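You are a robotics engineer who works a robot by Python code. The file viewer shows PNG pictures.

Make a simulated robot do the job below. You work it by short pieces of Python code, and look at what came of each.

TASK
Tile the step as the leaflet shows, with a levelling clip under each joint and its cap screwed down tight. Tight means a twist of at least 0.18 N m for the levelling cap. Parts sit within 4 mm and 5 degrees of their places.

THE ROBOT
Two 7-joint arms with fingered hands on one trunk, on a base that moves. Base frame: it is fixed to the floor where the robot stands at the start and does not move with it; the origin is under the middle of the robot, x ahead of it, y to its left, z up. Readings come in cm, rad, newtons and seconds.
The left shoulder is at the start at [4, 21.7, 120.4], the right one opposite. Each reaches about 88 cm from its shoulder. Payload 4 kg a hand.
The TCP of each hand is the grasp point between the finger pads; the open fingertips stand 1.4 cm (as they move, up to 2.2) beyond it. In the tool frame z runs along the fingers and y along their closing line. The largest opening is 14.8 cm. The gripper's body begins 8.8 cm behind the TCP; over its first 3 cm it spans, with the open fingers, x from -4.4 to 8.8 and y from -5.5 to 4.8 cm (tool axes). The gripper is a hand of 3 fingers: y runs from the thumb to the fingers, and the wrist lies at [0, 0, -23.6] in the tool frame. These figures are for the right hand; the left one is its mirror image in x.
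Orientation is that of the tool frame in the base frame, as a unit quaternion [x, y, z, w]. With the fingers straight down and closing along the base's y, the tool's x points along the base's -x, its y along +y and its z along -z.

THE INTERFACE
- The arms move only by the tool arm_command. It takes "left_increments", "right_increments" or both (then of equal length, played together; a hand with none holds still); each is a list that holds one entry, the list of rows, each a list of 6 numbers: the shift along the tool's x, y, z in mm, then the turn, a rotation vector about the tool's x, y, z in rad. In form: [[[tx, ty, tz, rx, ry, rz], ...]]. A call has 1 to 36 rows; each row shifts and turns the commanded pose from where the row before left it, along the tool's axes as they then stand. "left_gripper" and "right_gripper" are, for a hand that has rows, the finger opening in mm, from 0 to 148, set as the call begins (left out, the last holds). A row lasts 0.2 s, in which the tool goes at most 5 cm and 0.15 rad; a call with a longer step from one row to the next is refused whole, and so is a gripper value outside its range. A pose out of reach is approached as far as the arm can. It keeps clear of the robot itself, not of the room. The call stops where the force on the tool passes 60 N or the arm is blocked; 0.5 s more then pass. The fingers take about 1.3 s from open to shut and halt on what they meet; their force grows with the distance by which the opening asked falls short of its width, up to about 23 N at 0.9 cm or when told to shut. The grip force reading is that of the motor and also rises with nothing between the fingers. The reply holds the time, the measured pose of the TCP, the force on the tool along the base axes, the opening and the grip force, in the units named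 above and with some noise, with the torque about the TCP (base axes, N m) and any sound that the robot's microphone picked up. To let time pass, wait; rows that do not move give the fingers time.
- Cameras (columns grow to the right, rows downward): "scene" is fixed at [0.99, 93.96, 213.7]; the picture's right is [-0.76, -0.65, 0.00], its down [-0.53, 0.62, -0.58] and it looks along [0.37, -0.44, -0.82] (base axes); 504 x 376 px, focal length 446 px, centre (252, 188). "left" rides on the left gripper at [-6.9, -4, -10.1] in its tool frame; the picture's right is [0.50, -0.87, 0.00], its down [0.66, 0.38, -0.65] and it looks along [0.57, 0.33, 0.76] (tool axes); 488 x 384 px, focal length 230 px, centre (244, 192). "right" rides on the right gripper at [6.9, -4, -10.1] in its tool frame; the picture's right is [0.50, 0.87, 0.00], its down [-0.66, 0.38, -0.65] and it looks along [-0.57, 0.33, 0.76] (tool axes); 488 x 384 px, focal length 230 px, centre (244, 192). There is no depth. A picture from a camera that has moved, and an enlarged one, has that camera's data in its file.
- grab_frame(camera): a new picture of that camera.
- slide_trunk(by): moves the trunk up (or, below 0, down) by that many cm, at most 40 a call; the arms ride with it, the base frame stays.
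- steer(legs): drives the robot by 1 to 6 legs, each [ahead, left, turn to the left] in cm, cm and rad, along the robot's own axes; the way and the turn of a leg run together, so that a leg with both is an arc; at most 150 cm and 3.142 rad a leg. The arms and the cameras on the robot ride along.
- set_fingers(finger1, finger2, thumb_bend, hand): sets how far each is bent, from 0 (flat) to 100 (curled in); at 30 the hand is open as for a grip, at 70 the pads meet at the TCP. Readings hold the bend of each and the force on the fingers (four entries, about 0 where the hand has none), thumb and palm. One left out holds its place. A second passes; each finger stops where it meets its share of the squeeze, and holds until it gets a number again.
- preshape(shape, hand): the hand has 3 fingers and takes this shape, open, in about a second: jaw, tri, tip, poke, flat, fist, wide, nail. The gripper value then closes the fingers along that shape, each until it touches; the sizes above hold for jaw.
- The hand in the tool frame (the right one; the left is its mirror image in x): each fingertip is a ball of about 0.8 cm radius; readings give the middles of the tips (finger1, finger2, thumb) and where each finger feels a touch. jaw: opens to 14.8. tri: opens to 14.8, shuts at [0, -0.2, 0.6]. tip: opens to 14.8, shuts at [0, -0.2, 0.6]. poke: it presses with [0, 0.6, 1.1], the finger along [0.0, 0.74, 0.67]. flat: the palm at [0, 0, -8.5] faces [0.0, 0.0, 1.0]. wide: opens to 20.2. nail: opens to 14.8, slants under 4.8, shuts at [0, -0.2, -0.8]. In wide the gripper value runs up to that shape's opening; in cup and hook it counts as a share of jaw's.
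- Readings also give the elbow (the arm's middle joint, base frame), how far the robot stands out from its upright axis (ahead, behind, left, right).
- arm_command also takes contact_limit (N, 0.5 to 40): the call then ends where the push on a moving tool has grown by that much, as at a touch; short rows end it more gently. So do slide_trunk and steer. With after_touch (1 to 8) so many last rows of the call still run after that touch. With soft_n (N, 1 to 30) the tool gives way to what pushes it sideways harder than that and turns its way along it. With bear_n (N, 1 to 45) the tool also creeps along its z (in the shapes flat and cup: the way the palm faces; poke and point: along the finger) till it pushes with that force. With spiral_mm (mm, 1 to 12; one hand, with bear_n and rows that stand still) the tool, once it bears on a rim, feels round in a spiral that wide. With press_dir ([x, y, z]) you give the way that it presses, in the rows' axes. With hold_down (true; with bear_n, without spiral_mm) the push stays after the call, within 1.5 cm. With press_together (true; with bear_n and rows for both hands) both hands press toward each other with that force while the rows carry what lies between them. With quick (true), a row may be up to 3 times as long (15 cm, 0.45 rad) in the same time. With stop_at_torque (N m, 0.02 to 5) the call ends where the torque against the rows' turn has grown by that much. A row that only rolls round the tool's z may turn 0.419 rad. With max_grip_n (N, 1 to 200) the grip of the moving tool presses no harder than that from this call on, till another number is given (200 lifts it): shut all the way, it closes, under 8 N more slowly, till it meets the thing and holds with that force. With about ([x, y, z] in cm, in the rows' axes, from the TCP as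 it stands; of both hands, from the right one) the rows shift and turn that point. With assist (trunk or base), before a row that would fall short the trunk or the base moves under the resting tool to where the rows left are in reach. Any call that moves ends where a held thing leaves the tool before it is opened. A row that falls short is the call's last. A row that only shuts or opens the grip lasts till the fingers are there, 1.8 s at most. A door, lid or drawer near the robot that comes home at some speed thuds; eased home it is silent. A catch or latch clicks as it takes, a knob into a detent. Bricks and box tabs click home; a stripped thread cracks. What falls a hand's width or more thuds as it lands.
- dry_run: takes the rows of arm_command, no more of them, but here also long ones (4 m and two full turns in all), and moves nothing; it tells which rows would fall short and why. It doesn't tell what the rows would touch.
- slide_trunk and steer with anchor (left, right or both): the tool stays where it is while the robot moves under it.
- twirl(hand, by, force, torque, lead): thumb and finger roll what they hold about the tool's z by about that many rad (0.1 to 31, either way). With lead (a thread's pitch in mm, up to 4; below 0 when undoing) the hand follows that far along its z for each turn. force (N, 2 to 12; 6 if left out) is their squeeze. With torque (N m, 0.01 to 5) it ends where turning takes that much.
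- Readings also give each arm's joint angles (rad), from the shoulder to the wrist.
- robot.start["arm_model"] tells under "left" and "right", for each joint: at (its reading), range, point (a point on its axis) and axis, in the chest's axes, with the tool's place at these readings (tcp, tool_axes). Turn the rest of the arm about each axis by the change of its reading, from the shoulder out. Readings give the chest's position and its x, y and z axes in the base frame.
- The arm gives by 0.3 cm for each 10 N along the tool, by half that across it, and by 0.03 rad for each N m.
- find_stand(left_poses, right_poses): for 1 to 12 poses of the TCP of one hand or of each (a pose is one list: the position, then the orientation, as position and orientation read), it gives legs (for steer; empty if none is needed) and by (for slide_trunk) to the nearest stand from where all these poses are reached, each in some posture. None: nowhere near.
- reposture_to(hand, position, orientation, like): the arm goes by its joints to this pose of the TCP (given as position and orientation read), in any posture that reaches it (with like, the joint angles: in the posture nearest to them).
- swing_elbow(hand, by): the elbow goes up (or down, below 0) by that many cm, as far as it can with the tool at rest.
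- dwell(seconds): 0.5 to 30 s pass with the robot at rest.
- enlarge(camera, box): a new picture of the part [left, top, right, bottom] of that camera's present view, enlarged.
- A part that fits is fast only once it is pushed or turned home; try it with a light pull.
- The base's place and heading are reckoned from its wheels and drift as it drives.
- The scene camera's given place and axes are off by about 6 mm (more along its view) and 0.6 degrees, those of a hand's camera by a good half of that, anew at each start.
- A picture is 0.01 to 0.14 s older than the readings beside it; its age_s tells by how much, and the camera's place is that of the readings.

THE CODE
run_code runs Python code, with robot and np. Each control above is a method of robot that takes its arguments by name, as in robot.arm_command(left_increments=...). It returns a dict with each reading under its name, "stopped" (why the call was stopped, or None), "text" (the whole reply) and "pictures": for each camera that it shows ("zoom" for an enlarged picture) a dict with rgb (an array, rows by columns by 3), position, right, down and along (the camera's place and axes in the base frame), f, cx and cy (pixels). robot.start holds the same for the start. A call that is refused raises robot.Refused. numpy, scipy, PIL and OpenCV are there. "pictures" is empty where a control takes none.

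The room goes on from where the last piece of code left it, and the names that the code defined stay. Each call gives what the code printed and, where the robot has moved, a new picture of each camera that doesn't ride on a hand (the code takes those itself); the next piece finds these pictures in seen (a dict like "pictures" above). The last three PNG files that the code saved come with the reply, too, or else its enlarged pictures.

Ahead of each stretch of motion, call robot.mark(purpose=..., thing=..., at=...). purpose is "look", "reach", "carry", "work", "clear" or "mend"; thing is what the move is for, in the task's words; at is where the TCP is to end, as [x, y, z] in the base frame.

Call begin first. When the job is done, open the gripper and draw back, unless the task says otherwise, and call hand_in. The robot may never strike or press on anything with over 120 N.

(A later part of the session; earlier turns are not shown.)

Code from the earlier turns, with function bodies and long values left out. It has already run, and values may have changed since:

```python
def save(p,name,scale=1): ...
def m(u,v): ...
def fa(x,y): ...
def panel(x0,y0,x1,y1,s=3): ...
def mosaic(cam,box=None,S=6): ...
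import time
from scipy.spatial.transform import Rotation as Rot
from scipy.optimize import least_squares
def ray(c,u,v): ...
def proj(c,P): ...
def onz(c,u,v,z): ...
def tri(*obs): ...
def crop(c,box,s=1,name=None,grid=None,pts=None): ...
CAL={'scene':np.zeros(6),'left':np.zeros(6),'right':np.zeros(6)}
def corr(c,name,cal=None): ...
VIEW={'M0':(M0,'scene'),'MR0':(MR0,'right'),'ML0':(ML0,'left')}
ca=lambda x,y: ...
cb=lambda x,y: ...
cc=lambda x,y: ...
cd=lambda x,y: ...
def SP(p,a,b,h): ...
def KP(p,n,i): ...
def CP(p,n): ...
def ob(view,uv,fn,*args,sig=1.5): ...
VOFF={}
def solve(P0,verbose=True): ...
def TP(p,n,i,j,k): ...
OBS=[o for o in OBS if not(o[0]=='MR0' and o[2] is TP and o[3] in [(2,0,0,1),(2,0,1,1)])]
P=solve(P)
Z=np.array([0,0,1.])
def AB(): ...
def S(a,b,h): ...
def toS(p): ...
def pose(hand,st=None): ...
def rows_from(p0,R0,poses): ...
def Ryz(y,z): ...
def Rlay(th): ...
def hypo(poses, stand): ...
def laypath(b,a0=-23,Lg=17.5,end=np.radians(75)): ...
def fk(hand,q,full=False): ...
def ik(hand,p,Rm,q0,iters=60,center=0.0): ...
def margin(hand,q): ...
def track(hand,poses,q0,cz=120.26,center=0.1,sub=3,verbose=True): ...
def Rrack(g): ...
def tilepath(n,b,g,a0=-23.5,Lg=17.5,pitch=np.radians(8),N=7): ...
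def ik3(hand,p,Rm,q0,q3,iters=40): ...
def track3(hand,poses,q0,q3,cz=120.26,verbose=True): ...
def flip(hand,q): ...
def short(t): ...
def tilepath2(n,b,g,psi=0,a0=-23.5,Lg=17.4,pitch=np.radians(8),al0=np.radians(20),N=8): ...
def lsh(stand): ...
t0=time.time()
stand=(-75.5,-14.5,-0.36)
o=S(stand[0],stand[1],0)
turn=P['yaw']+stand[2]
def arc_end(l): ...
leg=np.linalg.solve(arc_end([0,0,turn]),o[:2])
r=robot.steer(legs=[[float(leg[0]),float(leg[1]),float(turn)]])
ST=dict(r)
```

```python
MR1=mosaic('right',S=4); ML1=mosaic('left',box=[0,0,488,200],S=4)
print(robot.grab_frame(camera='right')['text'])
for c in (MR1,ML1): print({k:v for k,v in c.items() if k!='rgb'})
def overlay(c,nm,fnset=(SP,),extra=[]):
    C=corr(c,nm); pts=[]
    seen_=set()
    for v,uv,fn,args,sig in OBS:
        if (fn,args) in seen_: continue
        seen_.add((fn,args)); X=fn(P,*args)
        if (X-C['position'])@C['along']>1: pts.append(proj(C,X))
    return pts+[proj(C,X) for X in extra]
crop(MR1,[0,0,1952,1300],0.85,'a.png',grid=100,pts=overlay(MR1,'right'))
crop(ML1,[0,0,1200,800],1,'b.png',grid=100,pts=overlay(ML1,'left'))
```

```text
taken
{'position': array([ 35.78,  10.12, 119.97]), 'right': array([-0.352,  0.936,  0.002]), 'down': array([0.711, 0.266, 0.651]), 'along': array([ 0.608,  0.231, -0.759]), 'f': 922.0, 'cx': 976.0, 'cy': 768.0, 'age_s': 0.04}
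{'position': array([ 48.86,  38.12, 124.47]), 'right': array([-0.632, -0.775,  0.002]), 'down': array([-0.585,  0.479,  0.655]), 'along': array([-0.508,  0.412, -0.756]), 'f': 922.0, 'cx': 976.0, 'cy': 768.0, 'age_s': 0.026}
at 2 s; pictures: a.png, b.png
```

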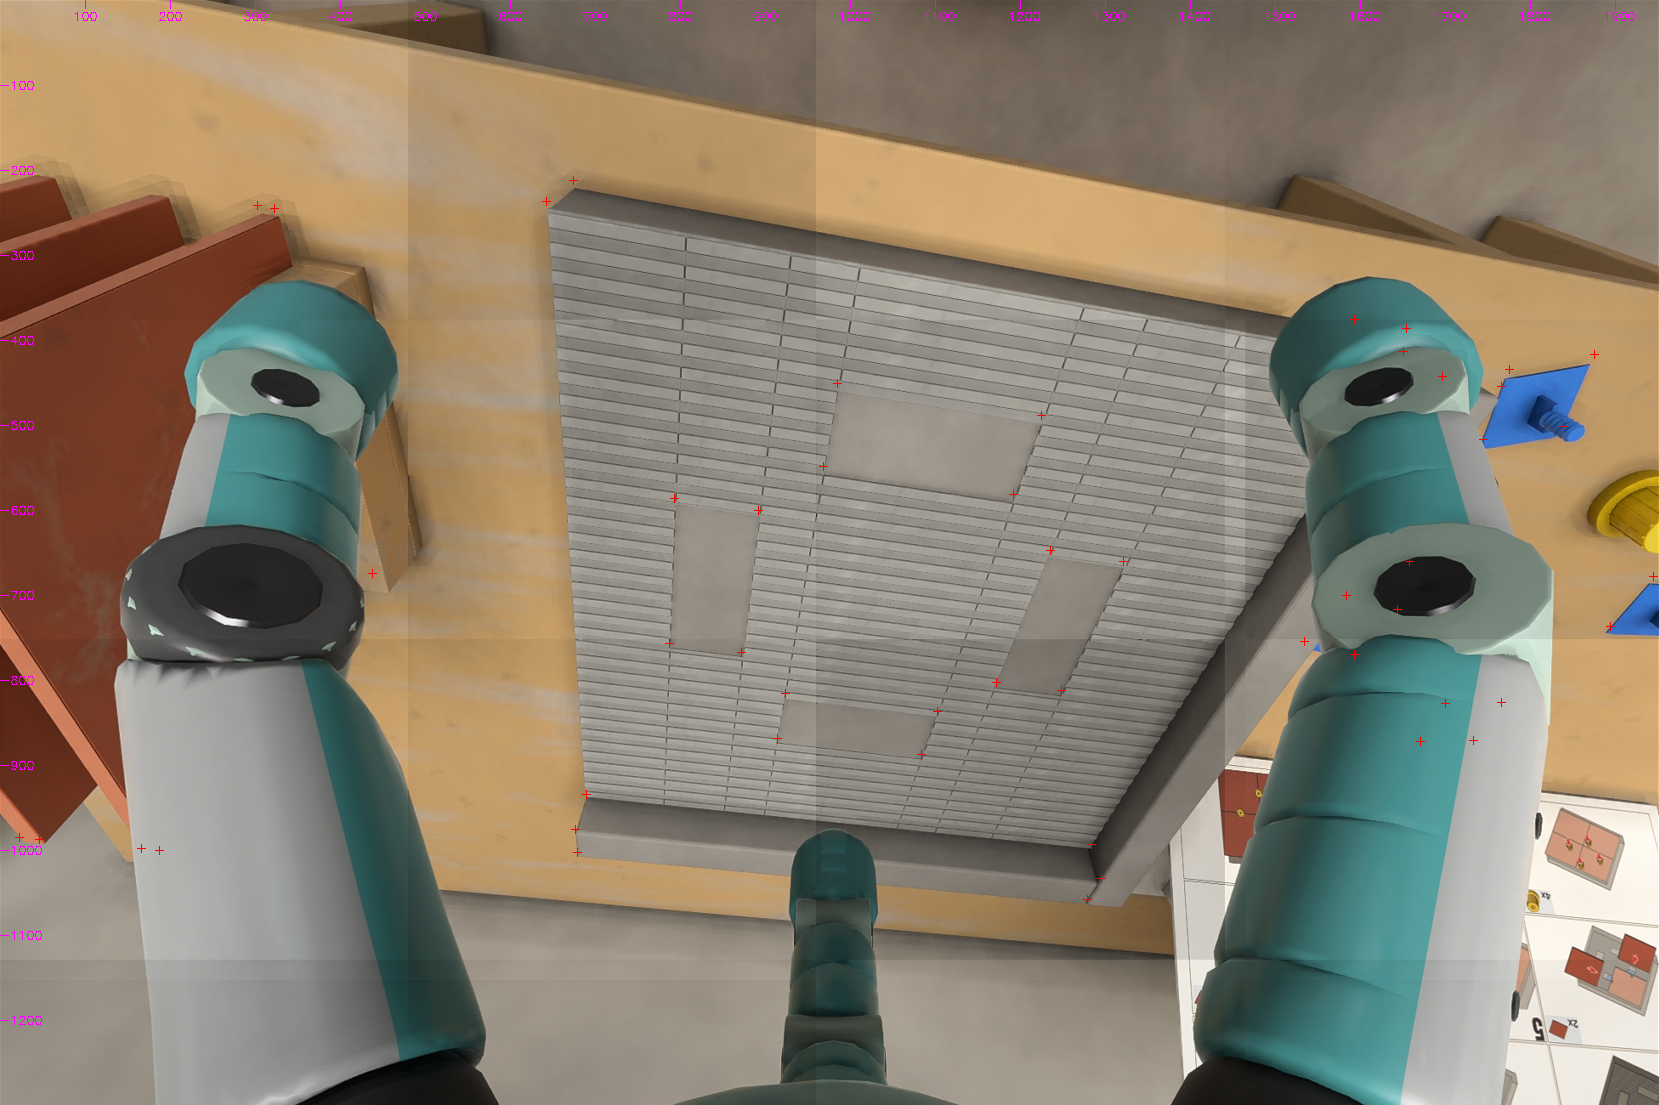

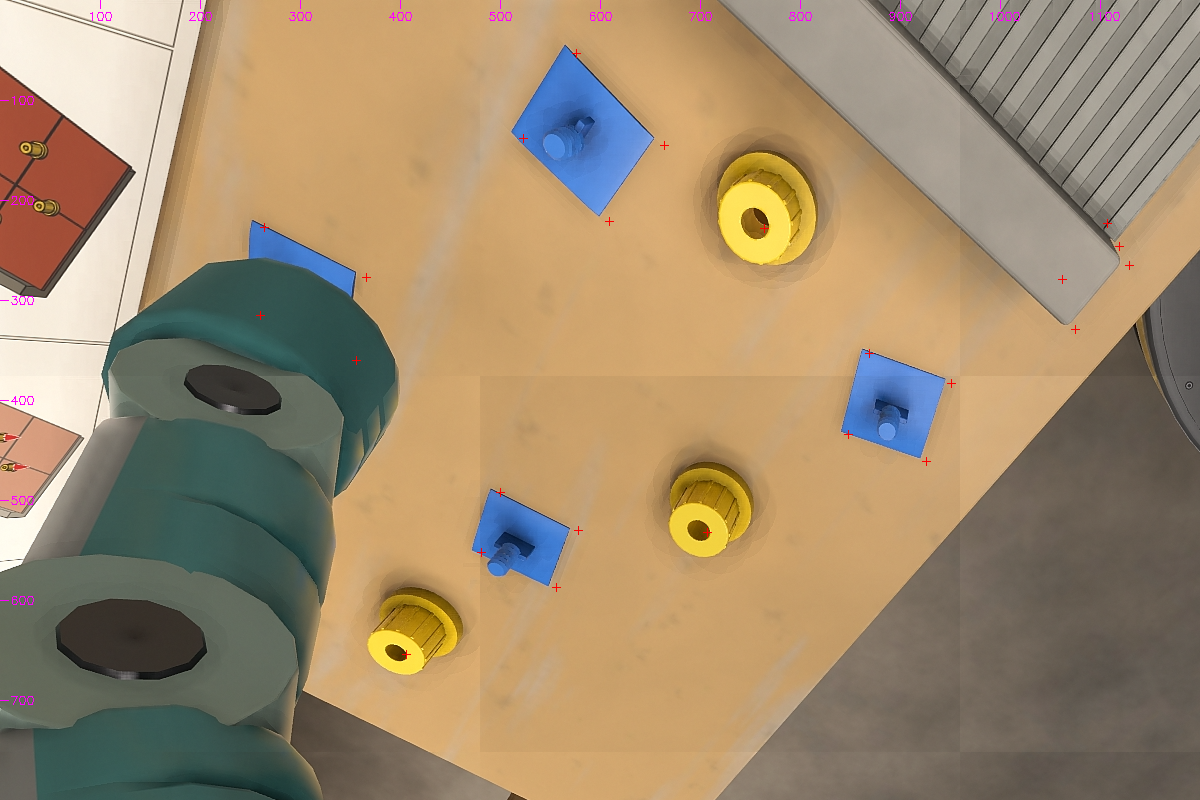

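```python
VIEW['MR1']=(MR1,'right'); VIEW['ML1']=(ML1,'left')
PRE={'M0','MR0','ML0'}
P.update(dx=0.,dy=0.,dyaw=0.)
PRI=[lambda p:[p['dx']/0.5,p['dy']/0.5,p['dyaw']/0.008]]
LOBS=[]  # line observations: view, uv array, (fnA,argsA),(fnB,argsB), sig
def drift(c,p):
    Rz=Rot.from_euler('z',p['dyaw']); d=dict(c); o=np.array([5,17,0.])
    d['position']=Rz.apply(c['position']-o)+o+[p['dx'],p['dy'],0]
    for k in('right','down','along'): d[k]=Rz.apply(c[k])
    return d
def cam(v,p=None,cal=None,vo=None):
    p=p or P; cal=cal or CAL; vo=VOFF if vo is None else vo
    c,nm=VIEW[v]; C=corr(c,nm,{nm:cal[nm]+vo.get(v,0)})
    return drift(C,p) if (v in PRE or nm=='scene') else C
def solve(P0,verbose=True,show=None):
    keys=list(P0); views=[v for v in VIEW if VIEW[v][1]!='scene']
    def unpack(x):
        p=dict(zip(keys,x)); n=len(keys)
        cal={'scene':x[n:n+6],'left':x[n+6:n+12],'right':x[n+12:n+18]}
        vo={v:x[n+18+6*i:n+24+6*i] for i,v in enumerate(views)}
        return p,cal,vo
    cache={}
    def res(x):
        p,cal,vo=unpack(x); r=[]; C={}
        for v in VIEW:
            key=(v,cal[VIEW[v][1]].tobytes(),vo[v].tobytes() if v in vo else 0,p['dx'],p['dy'],p['dyaw'])
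            if key not in cache: cache[key]=cam(v,p,cal,vo)
            C[v]=cache[key]
        pc={}
        def pt(fn,args):
            if (fn,args) not in pc: pc[(fn,args)]=fn(p,*args)
            return pc[(fn,args)]
        for v,uv,fn,args,sig in OBS: r.append((proj(C[v],pt(fn,args))-uv)/sig)
        for v,uv,a,b,sig in LOBS:
            c=C[v]; n=np.cross(pt(*a)-c['position'],pt(*b)-c['position'])
            n=np.array([n@c['right'],n@c['down'],n@c['along']])
            r.append(((uv[:,0]-c['cx'])*n[0]+(uv[:,1]-c['cy'])*n[1]+c['f']*n[2])/np.hypot(n[0],n[1])/sig)
        r.append(cal['scene']/np.array([.4,.4,.8,.007,.007,.007]))
        for h in('left','right'): r.append(cal[h]/np.array([.22,.22,.35,.004,.004,.004]))
        for v in views: r.append(vo[v]/np.array([.04,.04,.04,.0012,.0012,.0012]))
        for f in PRI: r.append(np.atleast_1d(f(p)))
        return np.concatenate(r)
    x0=np.concatenate([[P0[k] for k in keys],CAL['scene'],CAL['left'],CAL['right']]+[VOFF.get(v,np.zeros(6)) for v in views])
    so=least_squares(res,x0,loss='soft_l1',f_scale=1.5,x_scale='jac',max_nfev=25,ftol=1e-5)
    p,cal,vo=unpack(so.x); cov=np.linalg.pinv(so.jac.T@so.jac); sd=np.sqrt(np.diag(cov))
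    CAL.update(cal); VOFF.update(vo); n=len(keys)
    if verbose:
        print('; '.join(f'{k} {p[k]:.3f}±{sd[i]:.2f}' for i,k in enumerate(keys) if show is None or any(k.startswith(s_) for s_ in show)))
        for i,h in enumerate(('scene','left','right')): print(h,np.round(cal[h],4).tolist(),'±',np.round(sd[n+6*i:n+6*i+6],3))
        r=so.fun[:2*len(OBS)].reshape(-1,2); print('rms',np.sqrt((r**2).mean()))
        for o,e in zip(OBS,r):
            if np.abs(e).max()>3: print('  ',o[0],o[2].__name__,o[3],e*o[4])
        i=2*len(OBS)
        for o in LOBS:
            e=so.fun[i:i+len(o[1])]; i+=len(o[1])
            if np.abs(e).max()>3: print('  line',o[0],o[2][1],o[3][1],e*o[4])
    return p
f=lambda x,y:(x/0.85,y/0.85)
for uv,g in [((575,188),('L','L','-hb')),((548,209),('L','L',0)),((587,798),(0,'L',0)),((578,857),('w','L','hw')),((1090,847),(0,0,0)),((1099,880),(0,0,'hw')),((1013,501),('g5','g3',0)),((824,472),('g5','g4',0)),((1041,423),('g6','g3',0)),((675,505),('g4','g6',0)),((759,516),('g4','g5',0)),((741,657),('g3','g5',0)),((671,648),('g3','g6',0)),((1050,556),('g4','g2',0)),((1123,567),('g4','g1',0)),((1060,695),('g3','g1',0)),((996,687),('g3','g2',0)),((786,698),('g2','g4',0)),((936,716),('g2','g3',0)),((921,759),('g1','g3',0)),((777,743),('g1','g4',0))]: ob('MR1',f(*uv),SP,*g,sig=2.2)
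for uv,g in [((278,217),(1,1,0,0)),((262,213),(1,1,1,0)),((168,198),(2,1,0,0)),((152,194),(2,1,1,0)),((54,179),(3,1,0,0)),((44,843),(2,0,0,1))]: ob('MR1',f(*uv),TP,*g,sig=2.2)
for uv,i in [((1506,379),3),((1590,364),2),((1483,448),0)]: ob('MR1',f(*uv),KP,1,i,sig=1.5)
for n,l in {1:[(863,349),(945,379),(920,458),(841,431)],2:[(565,45),(654,139),(599,215),(512,131)],4:[(491,489),(570,528),(548,585),(472,550)]}.items():
    for uv,i in zip(l,[3,2,1,0]): ob('ML1',uv,KP,n,i,sig=1)
ob('ML1',(252,220),KP,3,3,sig=1); ob('ML1',(356,272),KP,3,2,sig=1)
for n,uv in {1:(755,223),2:(698,530),3:(396,652)}.items(): ob('ML1',uv,CP,n,sig=1)
ob('ML1',(1067,325),SP,'L','w','hw',sig=3); ob('ML1',(1121,259),SP,'L',0,'hw',sig=3)
t0=time.time(); P=solve(P); print(time.time()-t0)

def smooth(p0,R0,wps,v=4.0,w=0.14,blend=0.35,ease=2.0):
    """poses (one a row) through way points with rounded corners and eased ends"""
    pts=[(np.asarray(p0,float),R0)]+[(np.asarray(p,float),R) for p,R in wps]
    def lerp(a,b,f): return (a[0]*(1-f)+b[0]*f,a[1]*Rot.from_rotvec((a[1].inv()*b[1]).as_rotvec()*f))
    def d(a,b): return max(np.linalg.norm(a[0]-b[0])/v,(a[1].inv()*b[1]).magnitude()/w)
    dense=[pts[0]]
    for i in range(1,len(pts)):
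        if i<len(pts)-1 and blend>0:
            l1=np.linalg.norm(pts[i][0]-pts[i-1][0])+1e-6; l2=np.linalg.norm(pts[i+1][0]-pts[i][0])+1e-6; l=blend*min(l1,l2)
            a=lerp(pts[i],pts[i-1],l/l1); b=lerp(pts[i],pts[i+1],l/l2)
            for f in np.linspace(0,1,7): dense.append(lerp(lerp(a,pts[i],f),lerp(pts[i],b,f),f))
        else: dense.append(pts[i])
    s_=np.concatenate([[0],np.cumsum([d(a,b) for a,b in zip(dense,dense[1:])])])
    n=max(1,int(np.ceil(s_[-1]+ease*min(1,s_[-1]/2))))
    while True:
        sp=np.minimum(1,np.minimum(np.arange(1,n+1),np.arange(n,0,-1))/(ease+1)) if ease>0 else np.ones(n)
        if sp.sum()>=s_[-1]*min(1,sp.max())/min(1,sp.max()) : break
        n+=1
    u=np.cumsum(sp)/sp.sum()*s_[-1]; out=[]
    for x in u:
        i=min(np.searchsorted(s_,x-1e-9,side='left'),len(s_)-1); i=max(i,1)
        out.append(lerp(dense[i-1],dense[i],np.clip((x-s_[i-1])/max(s_[i]-s_[i-1],1e-9),0,1)))
    return out
def brief(r,hands=('left','right')):
    t=r['text']; keys=set(r.keys())
    extra=[l for l in t.split('\n') if l.split(':')[0] not in keys]
    print('t',r.get('t'),'stopped:',r['stopped'],'|',' | '.join(extra))
    for h in hands:
        if h+'_position' in r: print(h,'S',toS(r[h+'_position']).round(2),'F',r[h+'_wrist_force'],'M',r[h+'_moment'],'gap',r[h+'_finger_gap'],'grip',r[h+'_grip_force'],'ff',r[h+'_finger forces'],'q',np.round(r[h+'_joint angles'],2).tolist())
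    known=set(robot.start.keys())
    for k in r:
        if k not in known: print('  ',k,r[k])
def plan(left=None,right=None,**kw):
    seq={}
    for h,wp in (('left',left),('right',right)):
        if wp is not None: seq[h]=smooth(*pose(h),wp,**kw)
    n=max(len(x) for x in seq.values())
    return {h+'_increments':[rows_from(*pose(h),x)+[[0.]*6]*(n-len(x))] for h,x in seq.items()}
def run(inc,hands=None,**kw):
    r=robot.arm_command(**inc,**kw); ST.update(r); brief(r,hands or [k.split('_')[0] for k in inc]); return r
def dry(inc):
    print(len(list(inc.values())[0][0]),'rows:',short(robot.dry_run(**inc)['text']))
A,B=AB()
GAM=np.radians(28)
def tiletop(n): return (TP(P,n,0,0,1)+TP(P,n,1,1,1))/2
def grasp_tcp(n,depth=2.6):
    Rr=Rrack(GAM); return tiletop(n)-Z*depth-Rr.apply([0,-0.45,0.9])
g=grasp_tcp(1); print(g,toS(g))
inc=plan(right=[(g+Z*6.5,Rrack(GAM))]); dry(inc)
```

```text
ox 76.537±0.27; oy 46.575±0.25; oz 84.161±0.32; yaw 0.196±0.00; g1 -7.973±0.07; g2 -12.202±0.08; g3 -15.251±0.09; g4 -25.175±0.14; g5 -28.194±0.16; g6 -32.518±0.18; L -38.073±0.21; w 2.837±0.06; hw 2.983±0.07; hb 4.322±0.08; T 19.869±0.11; t 0.707±0.03; rx 71.508±0.28; ry -6.280±0.29; rz 80.952±0.34; ryaw 0.196±0.00; k1x 38.975±0.20; k1y 51.172±0.22; k1a 0.548±0.01; k2x 54.562±0.21; k2y 53.549±0.24; k2a 0.066±0.01; k3x 58.918±0.24; k3y 67.953±0.29; k3a 0.376±0.01; k4x 46.093±0.22; k4y 70.859±0.30; k4a 0.326±0.01; kw 3.962±0.02; c1x 48.212±0.20; c1y 49.617±0.22; c2x 41.205±0.21; c2y 61.346±0.26; c3x 46.679±0.24; c3y 79.234±0.34; ch 3.457±0.05; pitch 4.573±0.03; lean1 0.003±0.00; lean2 0.003±0.00; lean3 0.003±0.00; lean4 0.005±0.00; dx 0.308±0.09; dy 0.096±0.12; dyaw -0.001±0.00
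scene [-0.1383, 0.0648, 0.0709, 0.0059, 0.0069, -0.0064] ± [0.306 0.299 0.682 0.002 0.002 0.003]
left [0.058, 0.058, 0.4697, 0.0011, -0.0005, -0.0049] ± [0.18  0.183 0.237 0.003 0.003 0.003]
right [-0.1238, 0.1217, -0.0292, -0.0039, -0.0035, 0.0021] ± [0.203 0.208 0.219 0.002 0.002 0.002]
rms 6.086583104027692
   MR1 KP (1, 3) [-27.513  77.582]
   MR1 KP (1, 2) [-95.446  13.031]
   MR1 KP (1, 0) [ 92.589 -18.863]
2.544599771499634
[61.343 -8.266 99.014] [-25.593 -50.828  14.853]
10 rows: every row is in reach
at 2 s; pictures: scene
```

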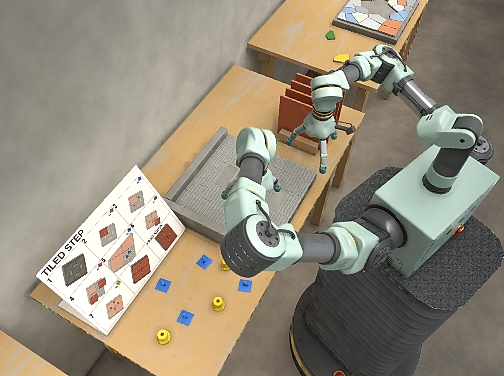

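```python
OBS=[o for o in OBS if not(o[0]=='MR1' and o[2] is KP)]
for uv,i in [((1506,379),2),((1590,364),1),((1483,448),3)]: ob('MR1',f(*uv),KP,1,i,sig=1.5)
P=solve(P,show=['o','r','T','t'])
A,B=AB(); g=grasp_tcp(1)
robot.mark(purpose='reach',thing='first tile',at=g.round(1).tolist())
r=run(plan(right=[(g+Z*6.5,Rrack(GAM))]),right_gripper=38)
print(pose('right')[0]-(g+Z*6.5),(Rrack(GAM).inv()*pose('right')[1]).as_rotvec(),r['right_fingertips'],r['chest position'])
MR2=mosaic('right',S=4); VIEW['MR2']=(MR2,'right')
crop(MR2,[0,0,1952,1400],0.8,'a.png',grid=100,pts=overlay(MR2,'right',extra=[TP(P,n,i,j,k) for n in (1,2,3,4) for i in (0,1) for j in (0,1) for k in (0,1)]))
```

```text
ox 76.545±0.27; oy 46.596±0.25; oz 84.173±0.32; T 19.861±0.11; t 0.708±0.03; rx 71.485±0.28; ry -6.272±0.30; rz 80.980±0.34; ryaw 0.195±0.00
scene [-0.1932, 0.1112, 0.1239, 0.0062, 0.0074, -0.0068] ± [0.31  0.302 0.686 0.002 0.002 0.003]
left [0.0614, 0.0563, 0.5141, 0.0013, -0.0013, -0.005] ± [0.181 0.183 0.239 0.003 0.003 0.003]
right [-0.1417, 0.1289, -0.0735, -0.0035, -0.0026, 0.0016] ± [0.207 0.211 0.22  0.002 0.002 0.002]
rms 0.5294838916641723
t 4.6 stopped: None | 
right S [-25.68 -50.99  21.2 ] F [0.8, -0.2, 0.2] M [-0.04, -0.05, 0.02] gap 3.7 grip 0.0 ff [0.1, 0.1, 0.1, 0.0, 0.1, 0.1] q [1.59, 0.7, -1.4, 1.78, -2.34, 1.65, 1.81]
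   right joints allow a turn about the tool's z of [1.571, -5.061]
[-0.058 -0.185 -0.165] [0.002 0.006 0.003] [[1.92, 1.16, 0.42], [-1.98, 1.18, 0.54], [-0.01, -2.74, 0.5]] [5.17, 17.35, 120.39]
at 5 s; pictures: scene, a.png
```

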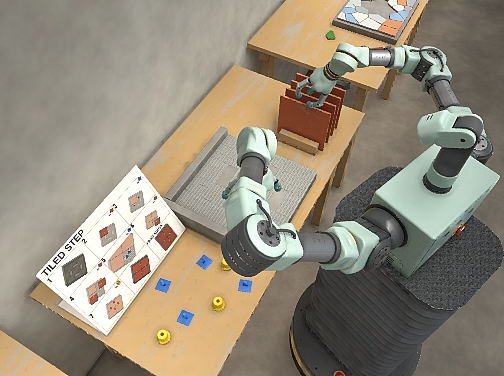

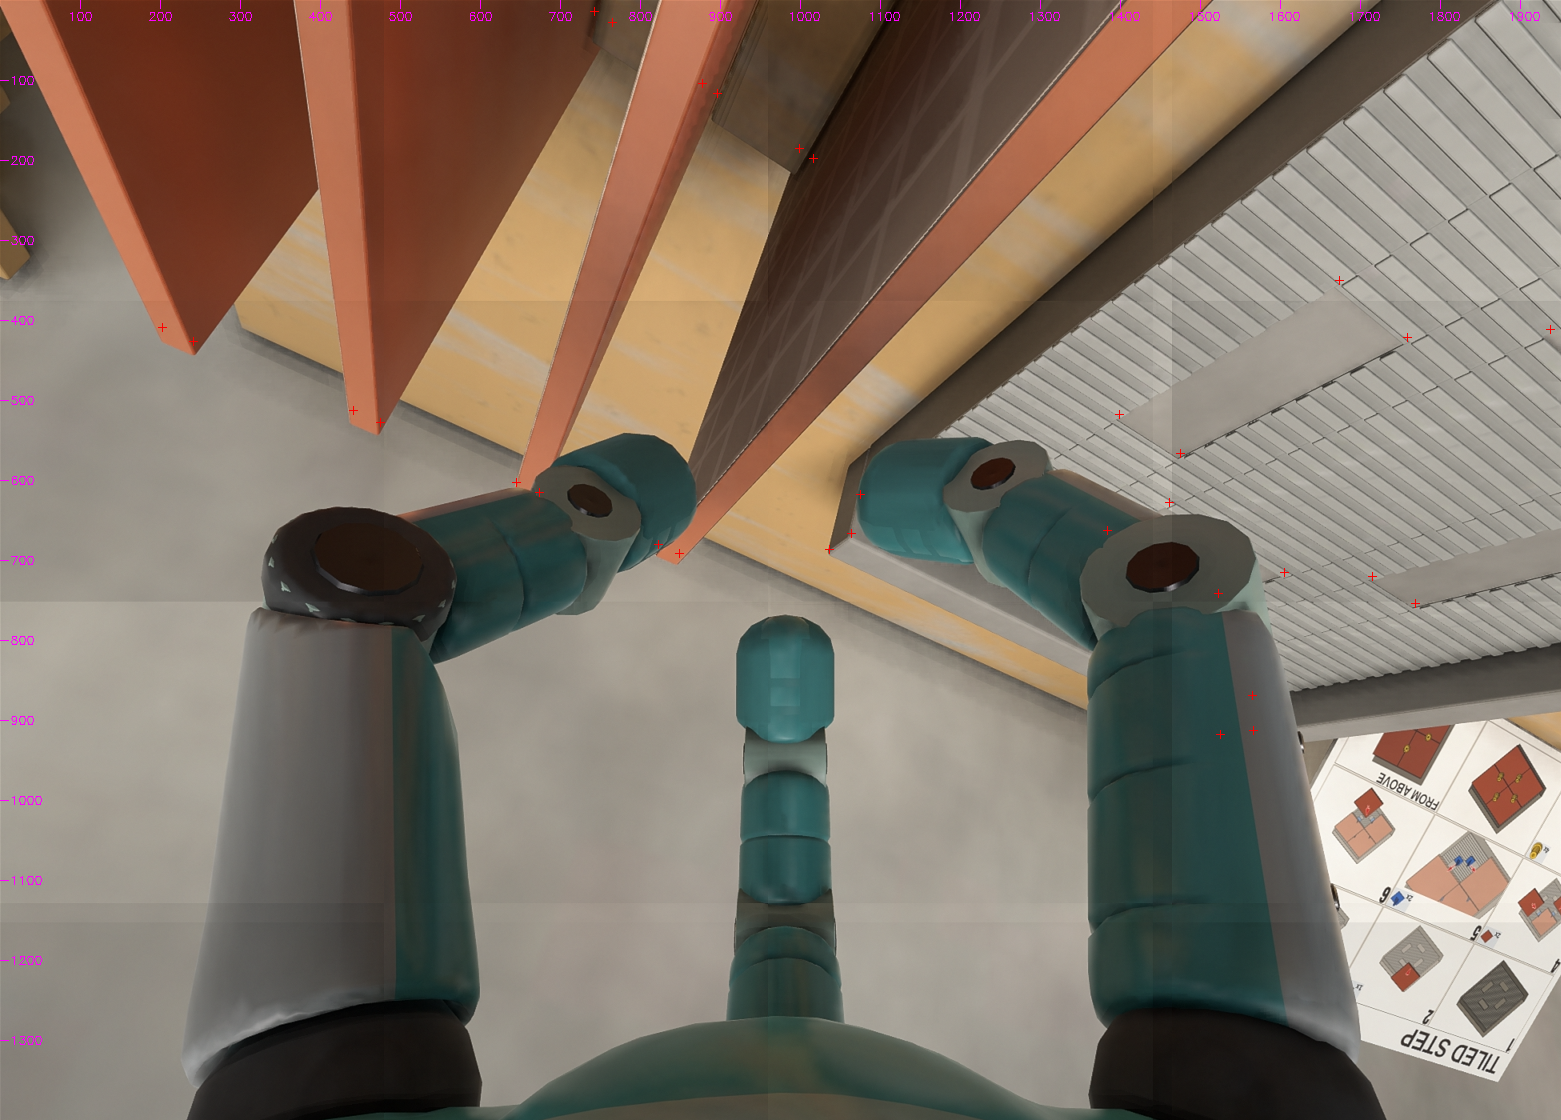

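```python
from scipy.ndimage import map_coordinates, gaussian_filter
def snap(v,uvA,uvB,n=8,rad=8,chan=None,sign=0):
    """edge points near the picture segment uvA-uvB"""
    im=VIEW[v][0]['rgb'] if isinstance(v,str) else v['rgb']
    uvA=np.array(uvA,float); uvB=np.array(uvB,float); d=(uvB-uvA)/np.linalg.norm(uvB-uvA); nn=np.array([-d[1],d[0]])
    out=[]; ts=np.arange(-rad-2,rad+2.01,0.25); L=np.linalg.norm(uvB-uvA); hw=min(6,L/n/2)
    for f in (np.arange(n)+0.5)/n:
        c=uvA+(uvB-uvA)*f
        g=c[None,None,:]+ts[:,None,None]*nn+np.linspace(-hw,hw,9)[None,:,None]*d
        pr=np.stack([map_coordinates(im[...,k],[g[...,1]-0.5,g[...,0]-0.5],order=1,output=float).mean(1) for k in range(3)],1)
        if chan is not None: pr=pr@np.array(chan,float)[:,None]
        pr=gaussian_filter(pr,(4,0)); gr=np.gradient(pr,axis=0)
        m=np.linalg.norm(gr,axis=1) if not sign else gr[:,0]*sign
        m[:8]=0; m[-8:]=0; i=m.argmax(); out.append(c+ts[i]*nn)
    return np.array(out)
def lob(v,uvA,uvB,a,b,sig=1.2,**kw):
    uv=snap(v,uvA,uvB,**kw); LOBS.append((v,uv,a,b,sig)); return uv
f=lambda x,y:(x/0.8,y/0.8)
pts=[]
for (p1,p2,n,j) in [((1215,2),(690,553),1,0),((1120,2),(700,505),1,1),((728,2),(560,440),2,0),((652,2),(525,480),2,1),((350,2),(377,425),3,0),((295,2),(349,415),3,1),((52,2),(192,345),4,0),((3,2),(160,335),4,1)]:
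    pts+=list(lob('MR2',f(*p1),f(*p2),(TP,(n,0,j,1)),(TP,(n,1,j,1)),n=5,rad=7,sig=2))
pts+=list(lob('MR2',f(790,176),f(690,465),(TP,(1,0,1,0)),(TP,(1,0,1,1)),n=4,sig=2))
pts+=list(lob('MR2',f(598,52),f(383,428),(TP,(3,0,0,0)),(TP,(3,0,0,1)),n=4,sig=2))
for uv,g_ in [((678,563),(1,0,0,1)),((378,434),(3,0,0,1)),((351,422),(3,0,1,1)),((195,354),(4,0,0,1)),((163,340),(4,0,1,1))]: ob('MR2',f(*uv),TP,*g_,sig=2)
for uv,g_ in [((1337,284),('g4','g6',0)),((1406,342),('g4','g5',0)),((1180,457),('g3','g5',0)),((1119,418),('g3','g6',0)),((1415,607),('g1','g4',0)),((1372,580),('g2','g4',0)),((829,552),('w','L','hw'))]: ob('MR2',f(*uv),SP,*g_,sig=3)
PRI.append(lambda p:[(p['T']-20)/0.1])
P=solve(P,show=['o','r','T','t','pitch','lean','yaw','h'])
crop(MR2,[0,0,1952,900],0.8,'a.png',pts=pts)
# finger joints in the tool frame
def toolcam(v,hand,st):
    C=cam(v); p,R=pose(hand,st); d=dict(C); d['position']=R.inv().apply(C['position']-p)
    for k in('right','down','along'): d[k]=R.inv().apply(C[k])
    return d
Ct=toolcam('MR2','right',ST); print(Ct['position'],Ct['along'])
for nm,uv in (('PIP',(368,558)),('DIP',(589,499))):
    o,d=ray(Ct,*f(*uv)); print(nm,o+d*(0.95-o[0])/d[0])
print([proj(Ct,x)*0.8 for x in ST['right_fingertips']])
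```

```text
ox 76.319±0.14; oy 46.616±0.21; oz 84.337±0.22; yaw 0.196±0.00; hw 2.989±0.06; hb 4.362±0.06; T 19.918±0.06; t 0.750±0.01; rx 71.257±0.15; ry -6.353±0.21; rz 81.182±0.22; ryaw 0.195±0.00; pitch 4.576±0.02; lean1 -0.001±0.00; lean2 0.001±0.00; lean3 0.002±0.00; lean4 0.001±0.00
scene [-0.1429, 0.1847, -0.4405, 0.0067, 0.0084, -0.0064] ± [0.271 0.299 0.435 0.002 0.002 0.002]
left [0.2035, 0.3196, 0.4741, 0.0007, -0.0011, -0.0047] ± [0.176 0.176 0.219 0.003 0.003 0.002]
right [0.0164, 0.0262, -0.4558, -0.0036, -0.0048, 0.0013] ± [0.171 0.152 0.199 0.002 0.002 0.002]
rms 8.833731762605439
   MR2 SP ('g1', 'g4', 0) [-384.198  -89.984]
   MR2 SP ('g2', 'g4', 0) [-253.2    -91.056]
[  7.044  -4.05  -10.335] [-0.572  0.323  0.754]
PIP [ 0.95  -5.51  -4.224]
DIP [ 0.95  -3.657 -1.63 ]
[array([898.293, 512.088]), array([786.288, 649.307]), array([645.44, 496.36])]
at 5 s; pictures: a.png
```

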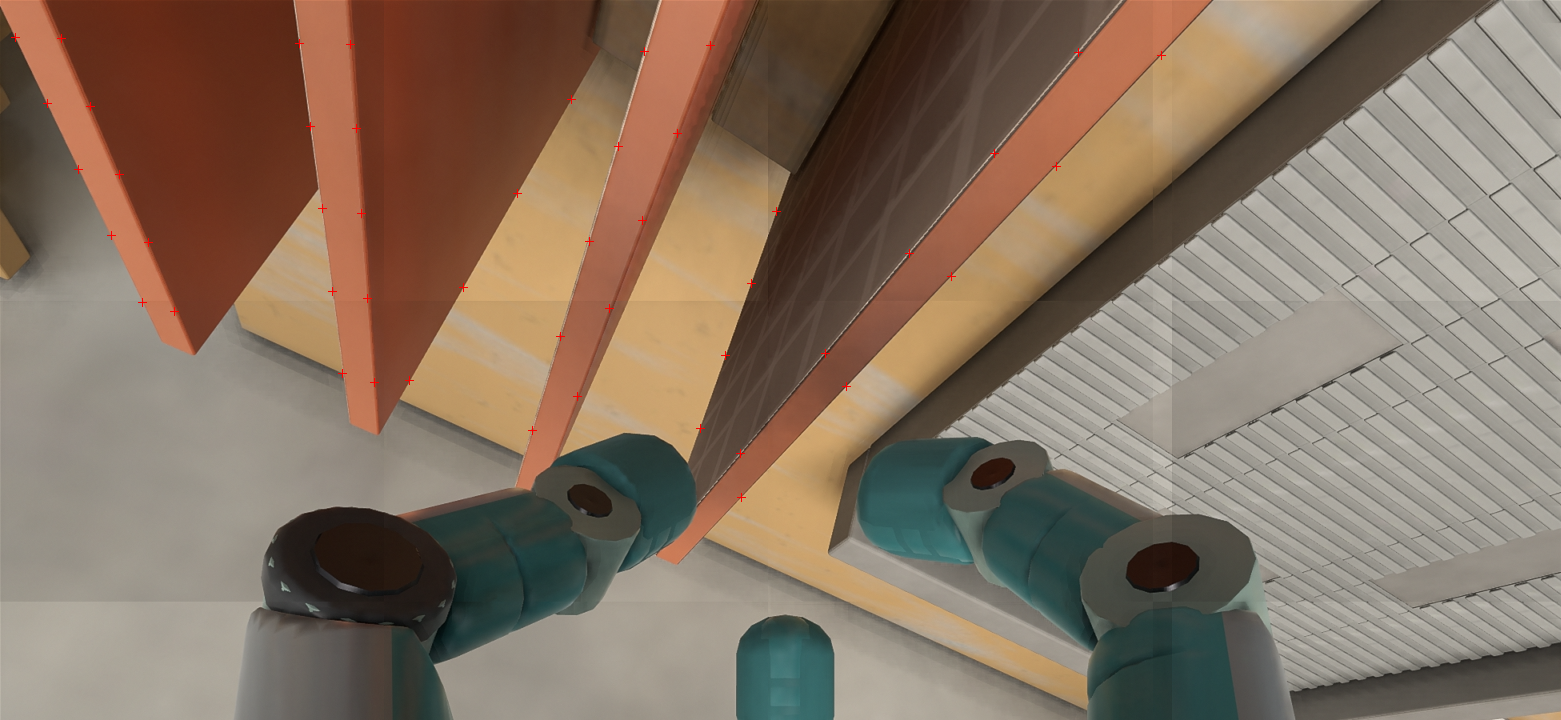

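```python
OBS=[o for o in OBS if not(o[0]=='MR2' and o[3] in [('g1','g4',0),('g2','g4',0)])]
ob('MR2',f(1415,607),SP,'g3','g1',0,sig=3); ob('MR2',f(1372,580),SP,'g3','g2',0,sig=3)
P=solve(P,show=['o','r','T','t','pitch','lean','yaw','h']); A,B=AB()
PC=np.array([0,-0.45,0.5])
def Rb(g): return Ryz(-B,-Z*np.cos(g)+A*np.sin(g))
def hand_spheres(hand='right',r=2.3):
    out=[]
    for ang in (-90,30,150):
        u=np.array([np.cos(np.radians(ang)),np.sin(np.radians(ang)),0])
        ch=[(r,0.5,0.85),(r+1.0+(r-2.7)*-0.15,-1.63,0.85),(5.5+(r-2.7)*0.35,-4.2,1.05),(4.2,-8.8,1.1)]
        for (a,b) in zip(ch,ch[1:]):
            for f_ in (0,0.5): out.append((u*(a[0]*(1-f_)+b[0]*f_)+[0,0,a[1]*(1-f_)+b[1]*f_],a[2],'finger'))
        out.append((u*3.4+[0,0,-10.6],2.0,'body'))
    out+=[(np.array([0,0,-12.5]),3.8,'body'),(np.array([0,0,-17.]),3.6,'neck'),(np.array([0,0,-23.6]),6.0,'wrist'),(np.array([7.3,-4.2,-10.8]),1.9,'cam'),(np.array([5,-2.9,-13.]),1.2,'cam')]
    if hand=='left': out=[(c*[-1,1,1],r_,n) for c,r_,n in out]
    return out
def boxd(p,lo,hi): 
    d=np.maximum(np.array(lo)-p,p-np.array(hi)); return np.linalg.norm(np.maximum(d,0))+min(d.max(),0)
def obstacles(tiles):
    ob_={'table':([-42.3,-80,-8],[22,48,-4.35]),'bed':([-38.1,-38.1,-5],[0,0,0]),'block':([-33.7,-68.5,-5],[-16.5,-47.6,-0.2]),'wallL':([-38.1,0,-5],[2.9,2.9,3]),'wallF':([0,-38.1,-5],[2.9,0,3])}
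    for n in tiles:
        c=toS(tiletop(n)); ob_[f'tile{n}']=([c[0]-10,c[1]-0.4,c[2]-20],[c[0]+10,c[1]+0.4,c[2]])
    return ob_
def clearance(poses,tiles,hand='right',r=2.3,obs=None):
    best={}; hs=hand_spheres(hand,r); ob_=obs or obstacles(tiles)
    for i,(p,R) in enumerate(poses):
        for c,r_,nm in hs:
            x=toS(p+R.apply(c))
            for k,(lo,hi) in ob_.items():
                d=boxd(x,lo,hi)-r_
                if d<best.get(k,(99,))[0]: best[k]=(round(d,1),nm,i)
    return {k:v for k,v in best.items() if v[0]<4}
def layposes(Cc,psi,g,als,pitch,Lg=17.4,al0=np.radians(20),drag=0.5):
    D=B*np.cos(psi)+A*np.sin(psi); ax=np.cross(D,Z); out=[]
    for al in als:
        f_=np.clip((al-al0)/(np.pi/2-al0),0,1)
        foot=S(Cc[0],Cc[1],0)+D*(10+drag*(1-f_))
        up=Z*np.cos(al)-D*np.sin(al); nr=D*np.cos(al)+Z*np.sin(al)
        pin=foot+up*Lg+nr*0.4
        R=Rot.from_rotvec(ax*al)*Rot.from_rotvec(-Z*psi)*Rb(g)*Rot.from_rotvec([-f_*pitch,0,0])
        out.append((pin-R.apply(PC),R))
    return out
def fullpath(n,Cc,psi,g,pitch):
    Rr=Rb(g); gp=tiletop(n)-Z*2.6-Rr.apply(PC)
    lay=layposes(Cc,psi,g,np.radians(np.linspace(20,90,9)),pitch)
    p1,R1=lay[0]; out=[(gp+Z*5,Rr),(gp,Rr),(gp+Z*5.5,Rr)]
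    for f_ in (0.33,0.66,1): out.append((out[2][0]*(1-f_)+(p1+Z*2.5)*f_,Rr*Rot.from_rotvec((Rr.inv()*R1).as_rotvec()*f_)))
    return out+lay
p0,R0=pose('right')
for g_,psi,Cc in [(35,22,(-33.5,-33)),(30,25,(-33.5,-33)),(30,30,(-34,-33)),(20,35,(-34,-33)),(0,55,(-34,-33)),(35,10,(-34,-33)),(28,15,(-34,-34))]:
    ps=fullpath(1,Cc,np.radians(psi),np.radians(g_),np.radians(12))
    turn=[(p0,R0*Rot.from_rotvec([0,0,-1.5])),(p0,R0*Rot.from_rotvec([0,0,-3.0]))]
    t=robot.dry_run(right_increments=[rows_from(p0,R0,turn+ps)])['text']
    print(g_,psi,Cc,short(t)[:150]); print('    grasp',clearance(ps[:3],[2,3,4],r=2.6),' lay',clearance(ps[3:],[2,3,4],r=1.7))
```

```text
ox 76.391±0.14; oy 46.644±0.21; oz 84.344±0.22; yaw 0.195±0.00; hw 2.997±0.06; hb 4.357±0.06; T 19.915±0.06; t 0.751±0.01; rx 71.289±0.15; ry -6.313±0.20; rz 81.219±0.22; ryaw 0.195±0.00; pitch 4.576±0.02; lean1 -0.000±0.00; lean2 0.001±0.00; lean3 0.002±0.00; lean4 0.002±0.00
scene [-0.1924, 0.1562, -0.4964, 0.0066, 0.0084, -0.0062] ± [0.272 0.295 0.437 0.002 0.002 0.002]
left [0.1589, 0.3146, 0.4436, 0.0006, -0.0013, -0.0047] ± [0.169 0.174 0.217 0.003 0.003 0.002]
right [0.0059, 0.0666, -0.4434, -0.004, -0.0045, 0.0015] ± [0.168 0.152 0.195 0.001 0.002 0.002]
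rms 0.5340979633532712
35 22 (-33.5, -33) right hand would fall short: row 11, 12, 13, 14, 15, 16, 17 (row 11: joint 5 at its end (1 is at the shoulder); short by 2.5 cm and 0.122 rad; another
    grasp {'tile2': (np.float64(-0.0), 'finger', 1)}  lay {'table': (np.float64(1.7), 'finger', 11), 'bed': (np.float64(-0.2), 'finger', 11), 'block': (np.float64(3.6), 'finger', 11)}
30 25 (-33.5, -33) right hand would fall short: row 12, 13, 14, 15 (row 12: joint 5 at its end (1 is at the shoulder); short by 1.8 cm and 0.087 rad; another posture of 
    grasp {'tile2': (np.float64(-0.0), 'finger', 1)}  lay {'table': (np.float64(1.7), 'finger', 11), 'bed': (np.float64(-0.3), 'finger', 11), 'block': (np.float64(3.8), 'finger', 11)}
30 30 (-34, -33) right hand would fall short: row 11, 12, 13, 14, 15, 16, 17 (row 11: joint 5 at its end (1 is at the shoulder); short by 0.9 cm and 0.052 rad; another
    grasp {'tile2': (np.float64(-0.0), 'finger', 1)}  lay {'table': (np.float64(1.7), 'finger', 11), 'bed': (np.float64(-0.3), 'finger', 11)}
20 35 (-34, -33) every row is in reach
    grasp {'tile2': (np.float64(-0.0), 'finger', 1)}  lay {'table': (np.float64(1.7), 'finger', 11), 'bed': (np.float64(0.4), 'finger', 11)}
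0 55 (-34, -33) every row is in reach
    grasp {'tile2': (np.float64(0.8), 'finger', 1)}  lay {'table': (np.float64(1.7), 'finger', 11), 'bed': (np.float64(0.6), 'finger', 11)}
35 10 (-34, -33) every row is in reach
    grasp {'tile2': (np.float64(-0.0), 'finger', 1)}  lay {'table': (np.float64(1.7), 'finger', 11), 'bed': (np.float64(0.5), 'finger', 11), 'block': (np.float64(1.1), 'finger', 11), 'tile2': (np.float64(1.6), 'cam', 11)}
28 15 (-34, -34) every row is in reach
    grasp {'tile2': (np.float64(-0.0), 'finger', 1)}  lay {'table': (np.float64(1.7), 'finger', 11), 'bed': (np.float64(1.4), 'finger', 11), 'block': (np.float64(1.5), 'finger', 11), 'tile2': (np.float64(1.1), 'cam', 11)}
at 5 s; pictures: scene
```

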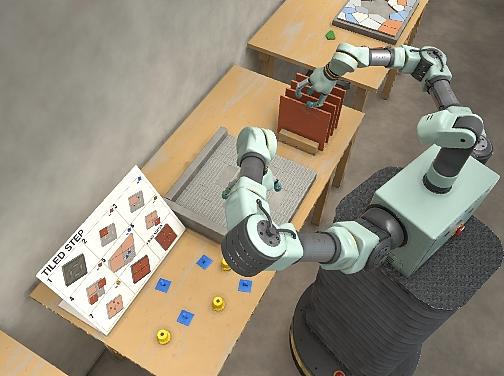

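```python
G1=np.radians(10); Rr=Rb(G1); DEPTH=2.4
gp=tiletop(1)-Z*DEPTH-Rr.apply(PC)
p0,R0=pose('right')
for psi,Cc in [(45,(-34,-33.5)),(42,(-34,-33.5)),(40,(-34,-34))]:
    ps=fullpath(1,Cc,np.radians(psi),G1,np.radians(12))
    turn=[(p0,R0*Rot.from_rotvec([0,0,-1.5])),(p0,R0*Rot.from_rotvec([0,0,-3.0]))]
    print(psi,short(robot.dry_run(right_increments=[rows_from(p0,R0,turn+ps)])['text'])[:150],clearance(ps[:3],[2,3,4],r=2.6),clearance(ps[3:],[2,3,4],r=1.7))
st=np.array([0.2,0.36,0.415,0.415,0.415,0.415,0.415,0.33,0.177]); st*=np.pi/st.sum()
rows=[[0,0,0,0,0,-float(x)] for x in st]
R1=R0*Rot.from_rotvec([0,0,-np.pi])
rows+=rows_from(p0,R1,smooth(p0,R1,[(gp+Z*4.4,Rr)],v=2,w=0.12,ease=1))
robot.mark(purpose='reach',thing='first tile',at=gp.round(1).tolist())
r=run({'right_increments':[rows]})
print(pose('right')[0]-(gp+Z*4.4),(Rr.inv()*pose('right')[1]).as_rotvec(),r['chest position'])
MR3=mosaic('right',box=[0,0,488,260],S=4); VIEW['MR3']=(MR3,'right')
crop(MR3,[0,0,1952,1040],0.8,'a.png',grid=100,pts=overlay(MR3,'right',extra=[TP(P,n,i,j,k) for n in (1,2,3,4) for i in (0,0.25,0.5,0.75,1) for j in (0,1) for k in (1,)]))
```

```text
45 every row is in reach {'tile2': (np.float64(0.5), 'finger', 1)} {'table': (np.float64(1.7), 'finger', 11), 'bed': (np.float64(1.1), 'finger', 11)}
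42 every row is in reach {'tile2': (np.float64(0.5), 'finger', 1)} {'table': (np.float64(1.7), 'finger', 11), 'bed': (np.float64(1.0), 'finger', 11)}
40 every row is in reach {'tile2': (np.float64(0.5), 'finger', 1)} {'table': (np.float64(1.7), 'finger', 11), 'bed': (np.float64(1.1), 'finger', 11)}
t 8.3 stopped: None | 
right S [-25.3  -51.86  19.43] F [-0.6, -0.6, -0.8] M [0.02, -0.02, 0.01] gap 3.74 grip 0.0 ff [0.0, 0.0, 0.1, 0.0, 0.0, 0.0] q [1.92, 0.52, -1.95, 1.45, -1.76, 1.48, -1.49]
   right joints allow a turn about the tool's z of [4.887, -1.396]
[ 0.046 -0.078  0.143] [ 0.003  0.005 -0.005] [5.18, 17.35, 120.4]
at 8 s; pictures: scene, a.png
```

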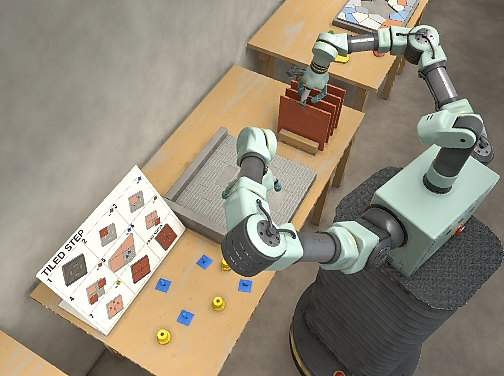

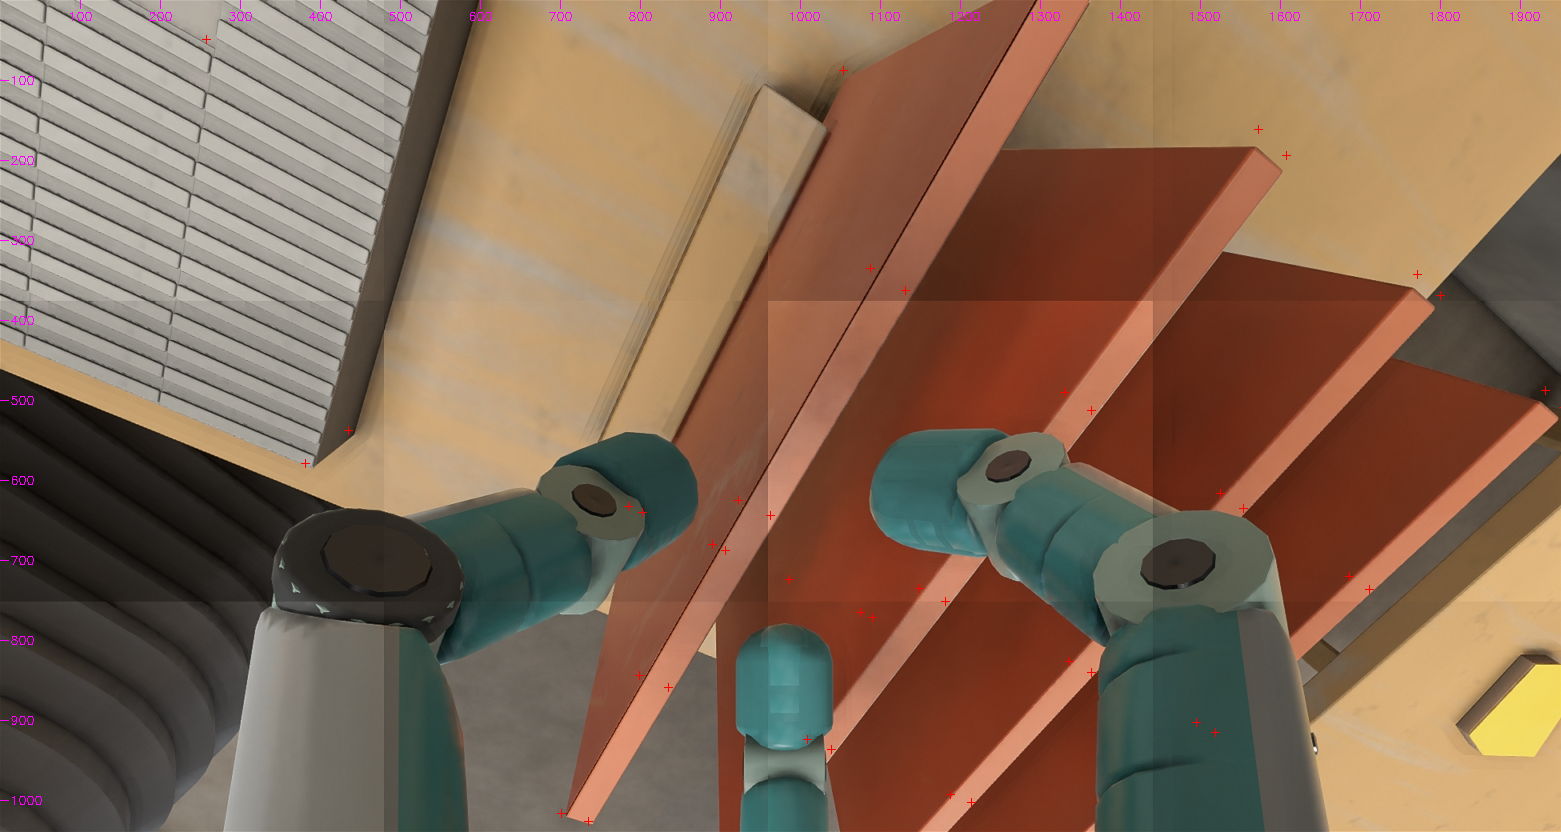

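```python
for (p1,p2,n,j) in [((1034,4),(570,812),1,0),((1085,6),(594,816),1,1),((1250,154),(1040,428),2,0),((1279,175),(1075,440),2,1),((1408,293),(1215,508),3,0),((1430,313),(1245,512),3,1),((1536,407),(1290,635),4,0),((1553,423),(1300,655),4,1)]:
    lob('MR3',f(*p1),f(*p2),(TP,(n,0,j,1)),(TP,(n,1,j,1)),n=5,rad=7,sig=2)
for uv,g_ in [((566,817),(1,1,0,1)),((590,823),(1,1,1,1)),((1254,146),(2,0,0,1)),((1283,171),(2,0,1,1)),((1413,288),(3,0,0,1)),((1435,308),(3,0,1,1)),((1541,402),(4,0,0,1)),((849,76),(1,0,0,0))]: ob('MR3',f(*uv),TP,*g_,sig=2)
for uv,g_ in [((313,467),('L','L',0)),((354,433),('L','L','-hb')),((213,43),('g4','g6',0))]: ob('MR3',f(*uv),SP,*g_,sig=2.5)
P=solve(P,show=['o','r','T','t','pitch','lean','yaw','h']); A,B=AB()
print(gp, tiletop(1)-Z*DEPTH-Rb(G1).apply(PC))
Ct=toolcam('MR3','right',ST); print([proj(Ct,x)*0.8 for x in ST['right_fingertips']],ST['right_fingertips'])
```

```text
ox 76.379±0.11; oy 46.631±0.16; oz 84.304±0.20; yaw 0.195±0.00; hw 3.008±0.06; hb 4.374±0.05; T 19.938±0.05; t 0.744±0.01; rx 71.228±0.08; ry -6.435±0.05; rz 81.205±0.20; ryaw 0.194±0.00; pitch 4.580±0.02; lean1 -0.001±0.00; lean2 0.000±0.00; lean3 0.001±0.00; lean4 0.001±0.00
scene [-0.1321, 0.161, -0.7532, 0.0066, 0.0084, -0.0059] ± [0.261 0.282 0.385 0.002 0.002 0.002]
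left [0.2165, 0.3697, 0.44, 0.0007, -0.0014, -0.0042] ± [0.134 0.158 0.175 0.003 0.003 0.002]
right [-0.0091, -0.0051, -0.5633, -0.0046, -0.0052, 0.0009] ± [0.038 0.127 0.117 0.001 0.002 0.002]
rms 0.5618115652173173
[61.594 -9.062 99.227] [61.519 -9.174 99.235]
[array([921.079, 501.868]), array([786.743, 665.044]), array([655.728, 505.016])] [[2.38, 1.28, 0.57], [-2.3, 1.28, 0.61], [0.02, -2.71, 0.57]]
at 8 s; pictures: none, as the robot has not moved
```

```python
Rr=Rb(G1); gp=tiletop(1)-Z*DEPTH-Rr.apply(PC)
r=run(plan(right=[(gp+Z*3.6,Rr),(gp,Rr)],v=1.2,ease=1),contact_limit=5)
print(pose('right')[0]-gp)
if r['stopped'] is None:
    r=run({'right_increments':[[[0.]*6]*3]},right_gripper=0)
    print(r['right_fingertips'],r['right_bend'],pose('right')[0]-gp)
save(robot.grab_frame(camera='right')['pictures']['right'],'a.png',2)
```

```text
t 10.7 stopped: None | 
right S [-25.5  -51.67  14.98] F [-0.3, 0.6, -0.5] M [0.0, 0.02, 0.01] gap 3.74 grip 0.1 ff [0.1, 0.0, 0.0, 0.0, 0.1, 0.0] q [1.84, 0.53, -1.96, 1.48, -1.81, 1.41, -1.42]
   right joints allow a turn about the tool's z of [4.887, -1.571]
[-0.129  0.164  0.045]
t 13.2 stopped: None | 
right S [-25.54 -51.67  14.79] F [-0.3, 0.6, -1.4] M [0.05, -0.01, 0.0] gap 1.0 grip 22.4 ff [0.0, 21.3, 0.1, 0.0, 20.9, 0.0] q [1.84, 0.53, -1.96, 1.48, -1.81, 1.4, -1.42]
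   left_mean force [0.0, 0.01, -0.05]
   right_mean force [-0.42, -0.16, 0.14]
   right_touch [None, [-0.12, 0.05, 0.41], [0.06, -0.76, 0.52]]
   right joints allow a turn about the tool's z of [4.887, -1.571]
[[0.64, 0.53, 0.23], [-0.37, 0.54, 0.42], [0.02, -1.37, 0.5]] [71.0, 71.0, 67.0] [-0.169  0.164 -0.145]
at 13 s; pictures: scene, a.png
```

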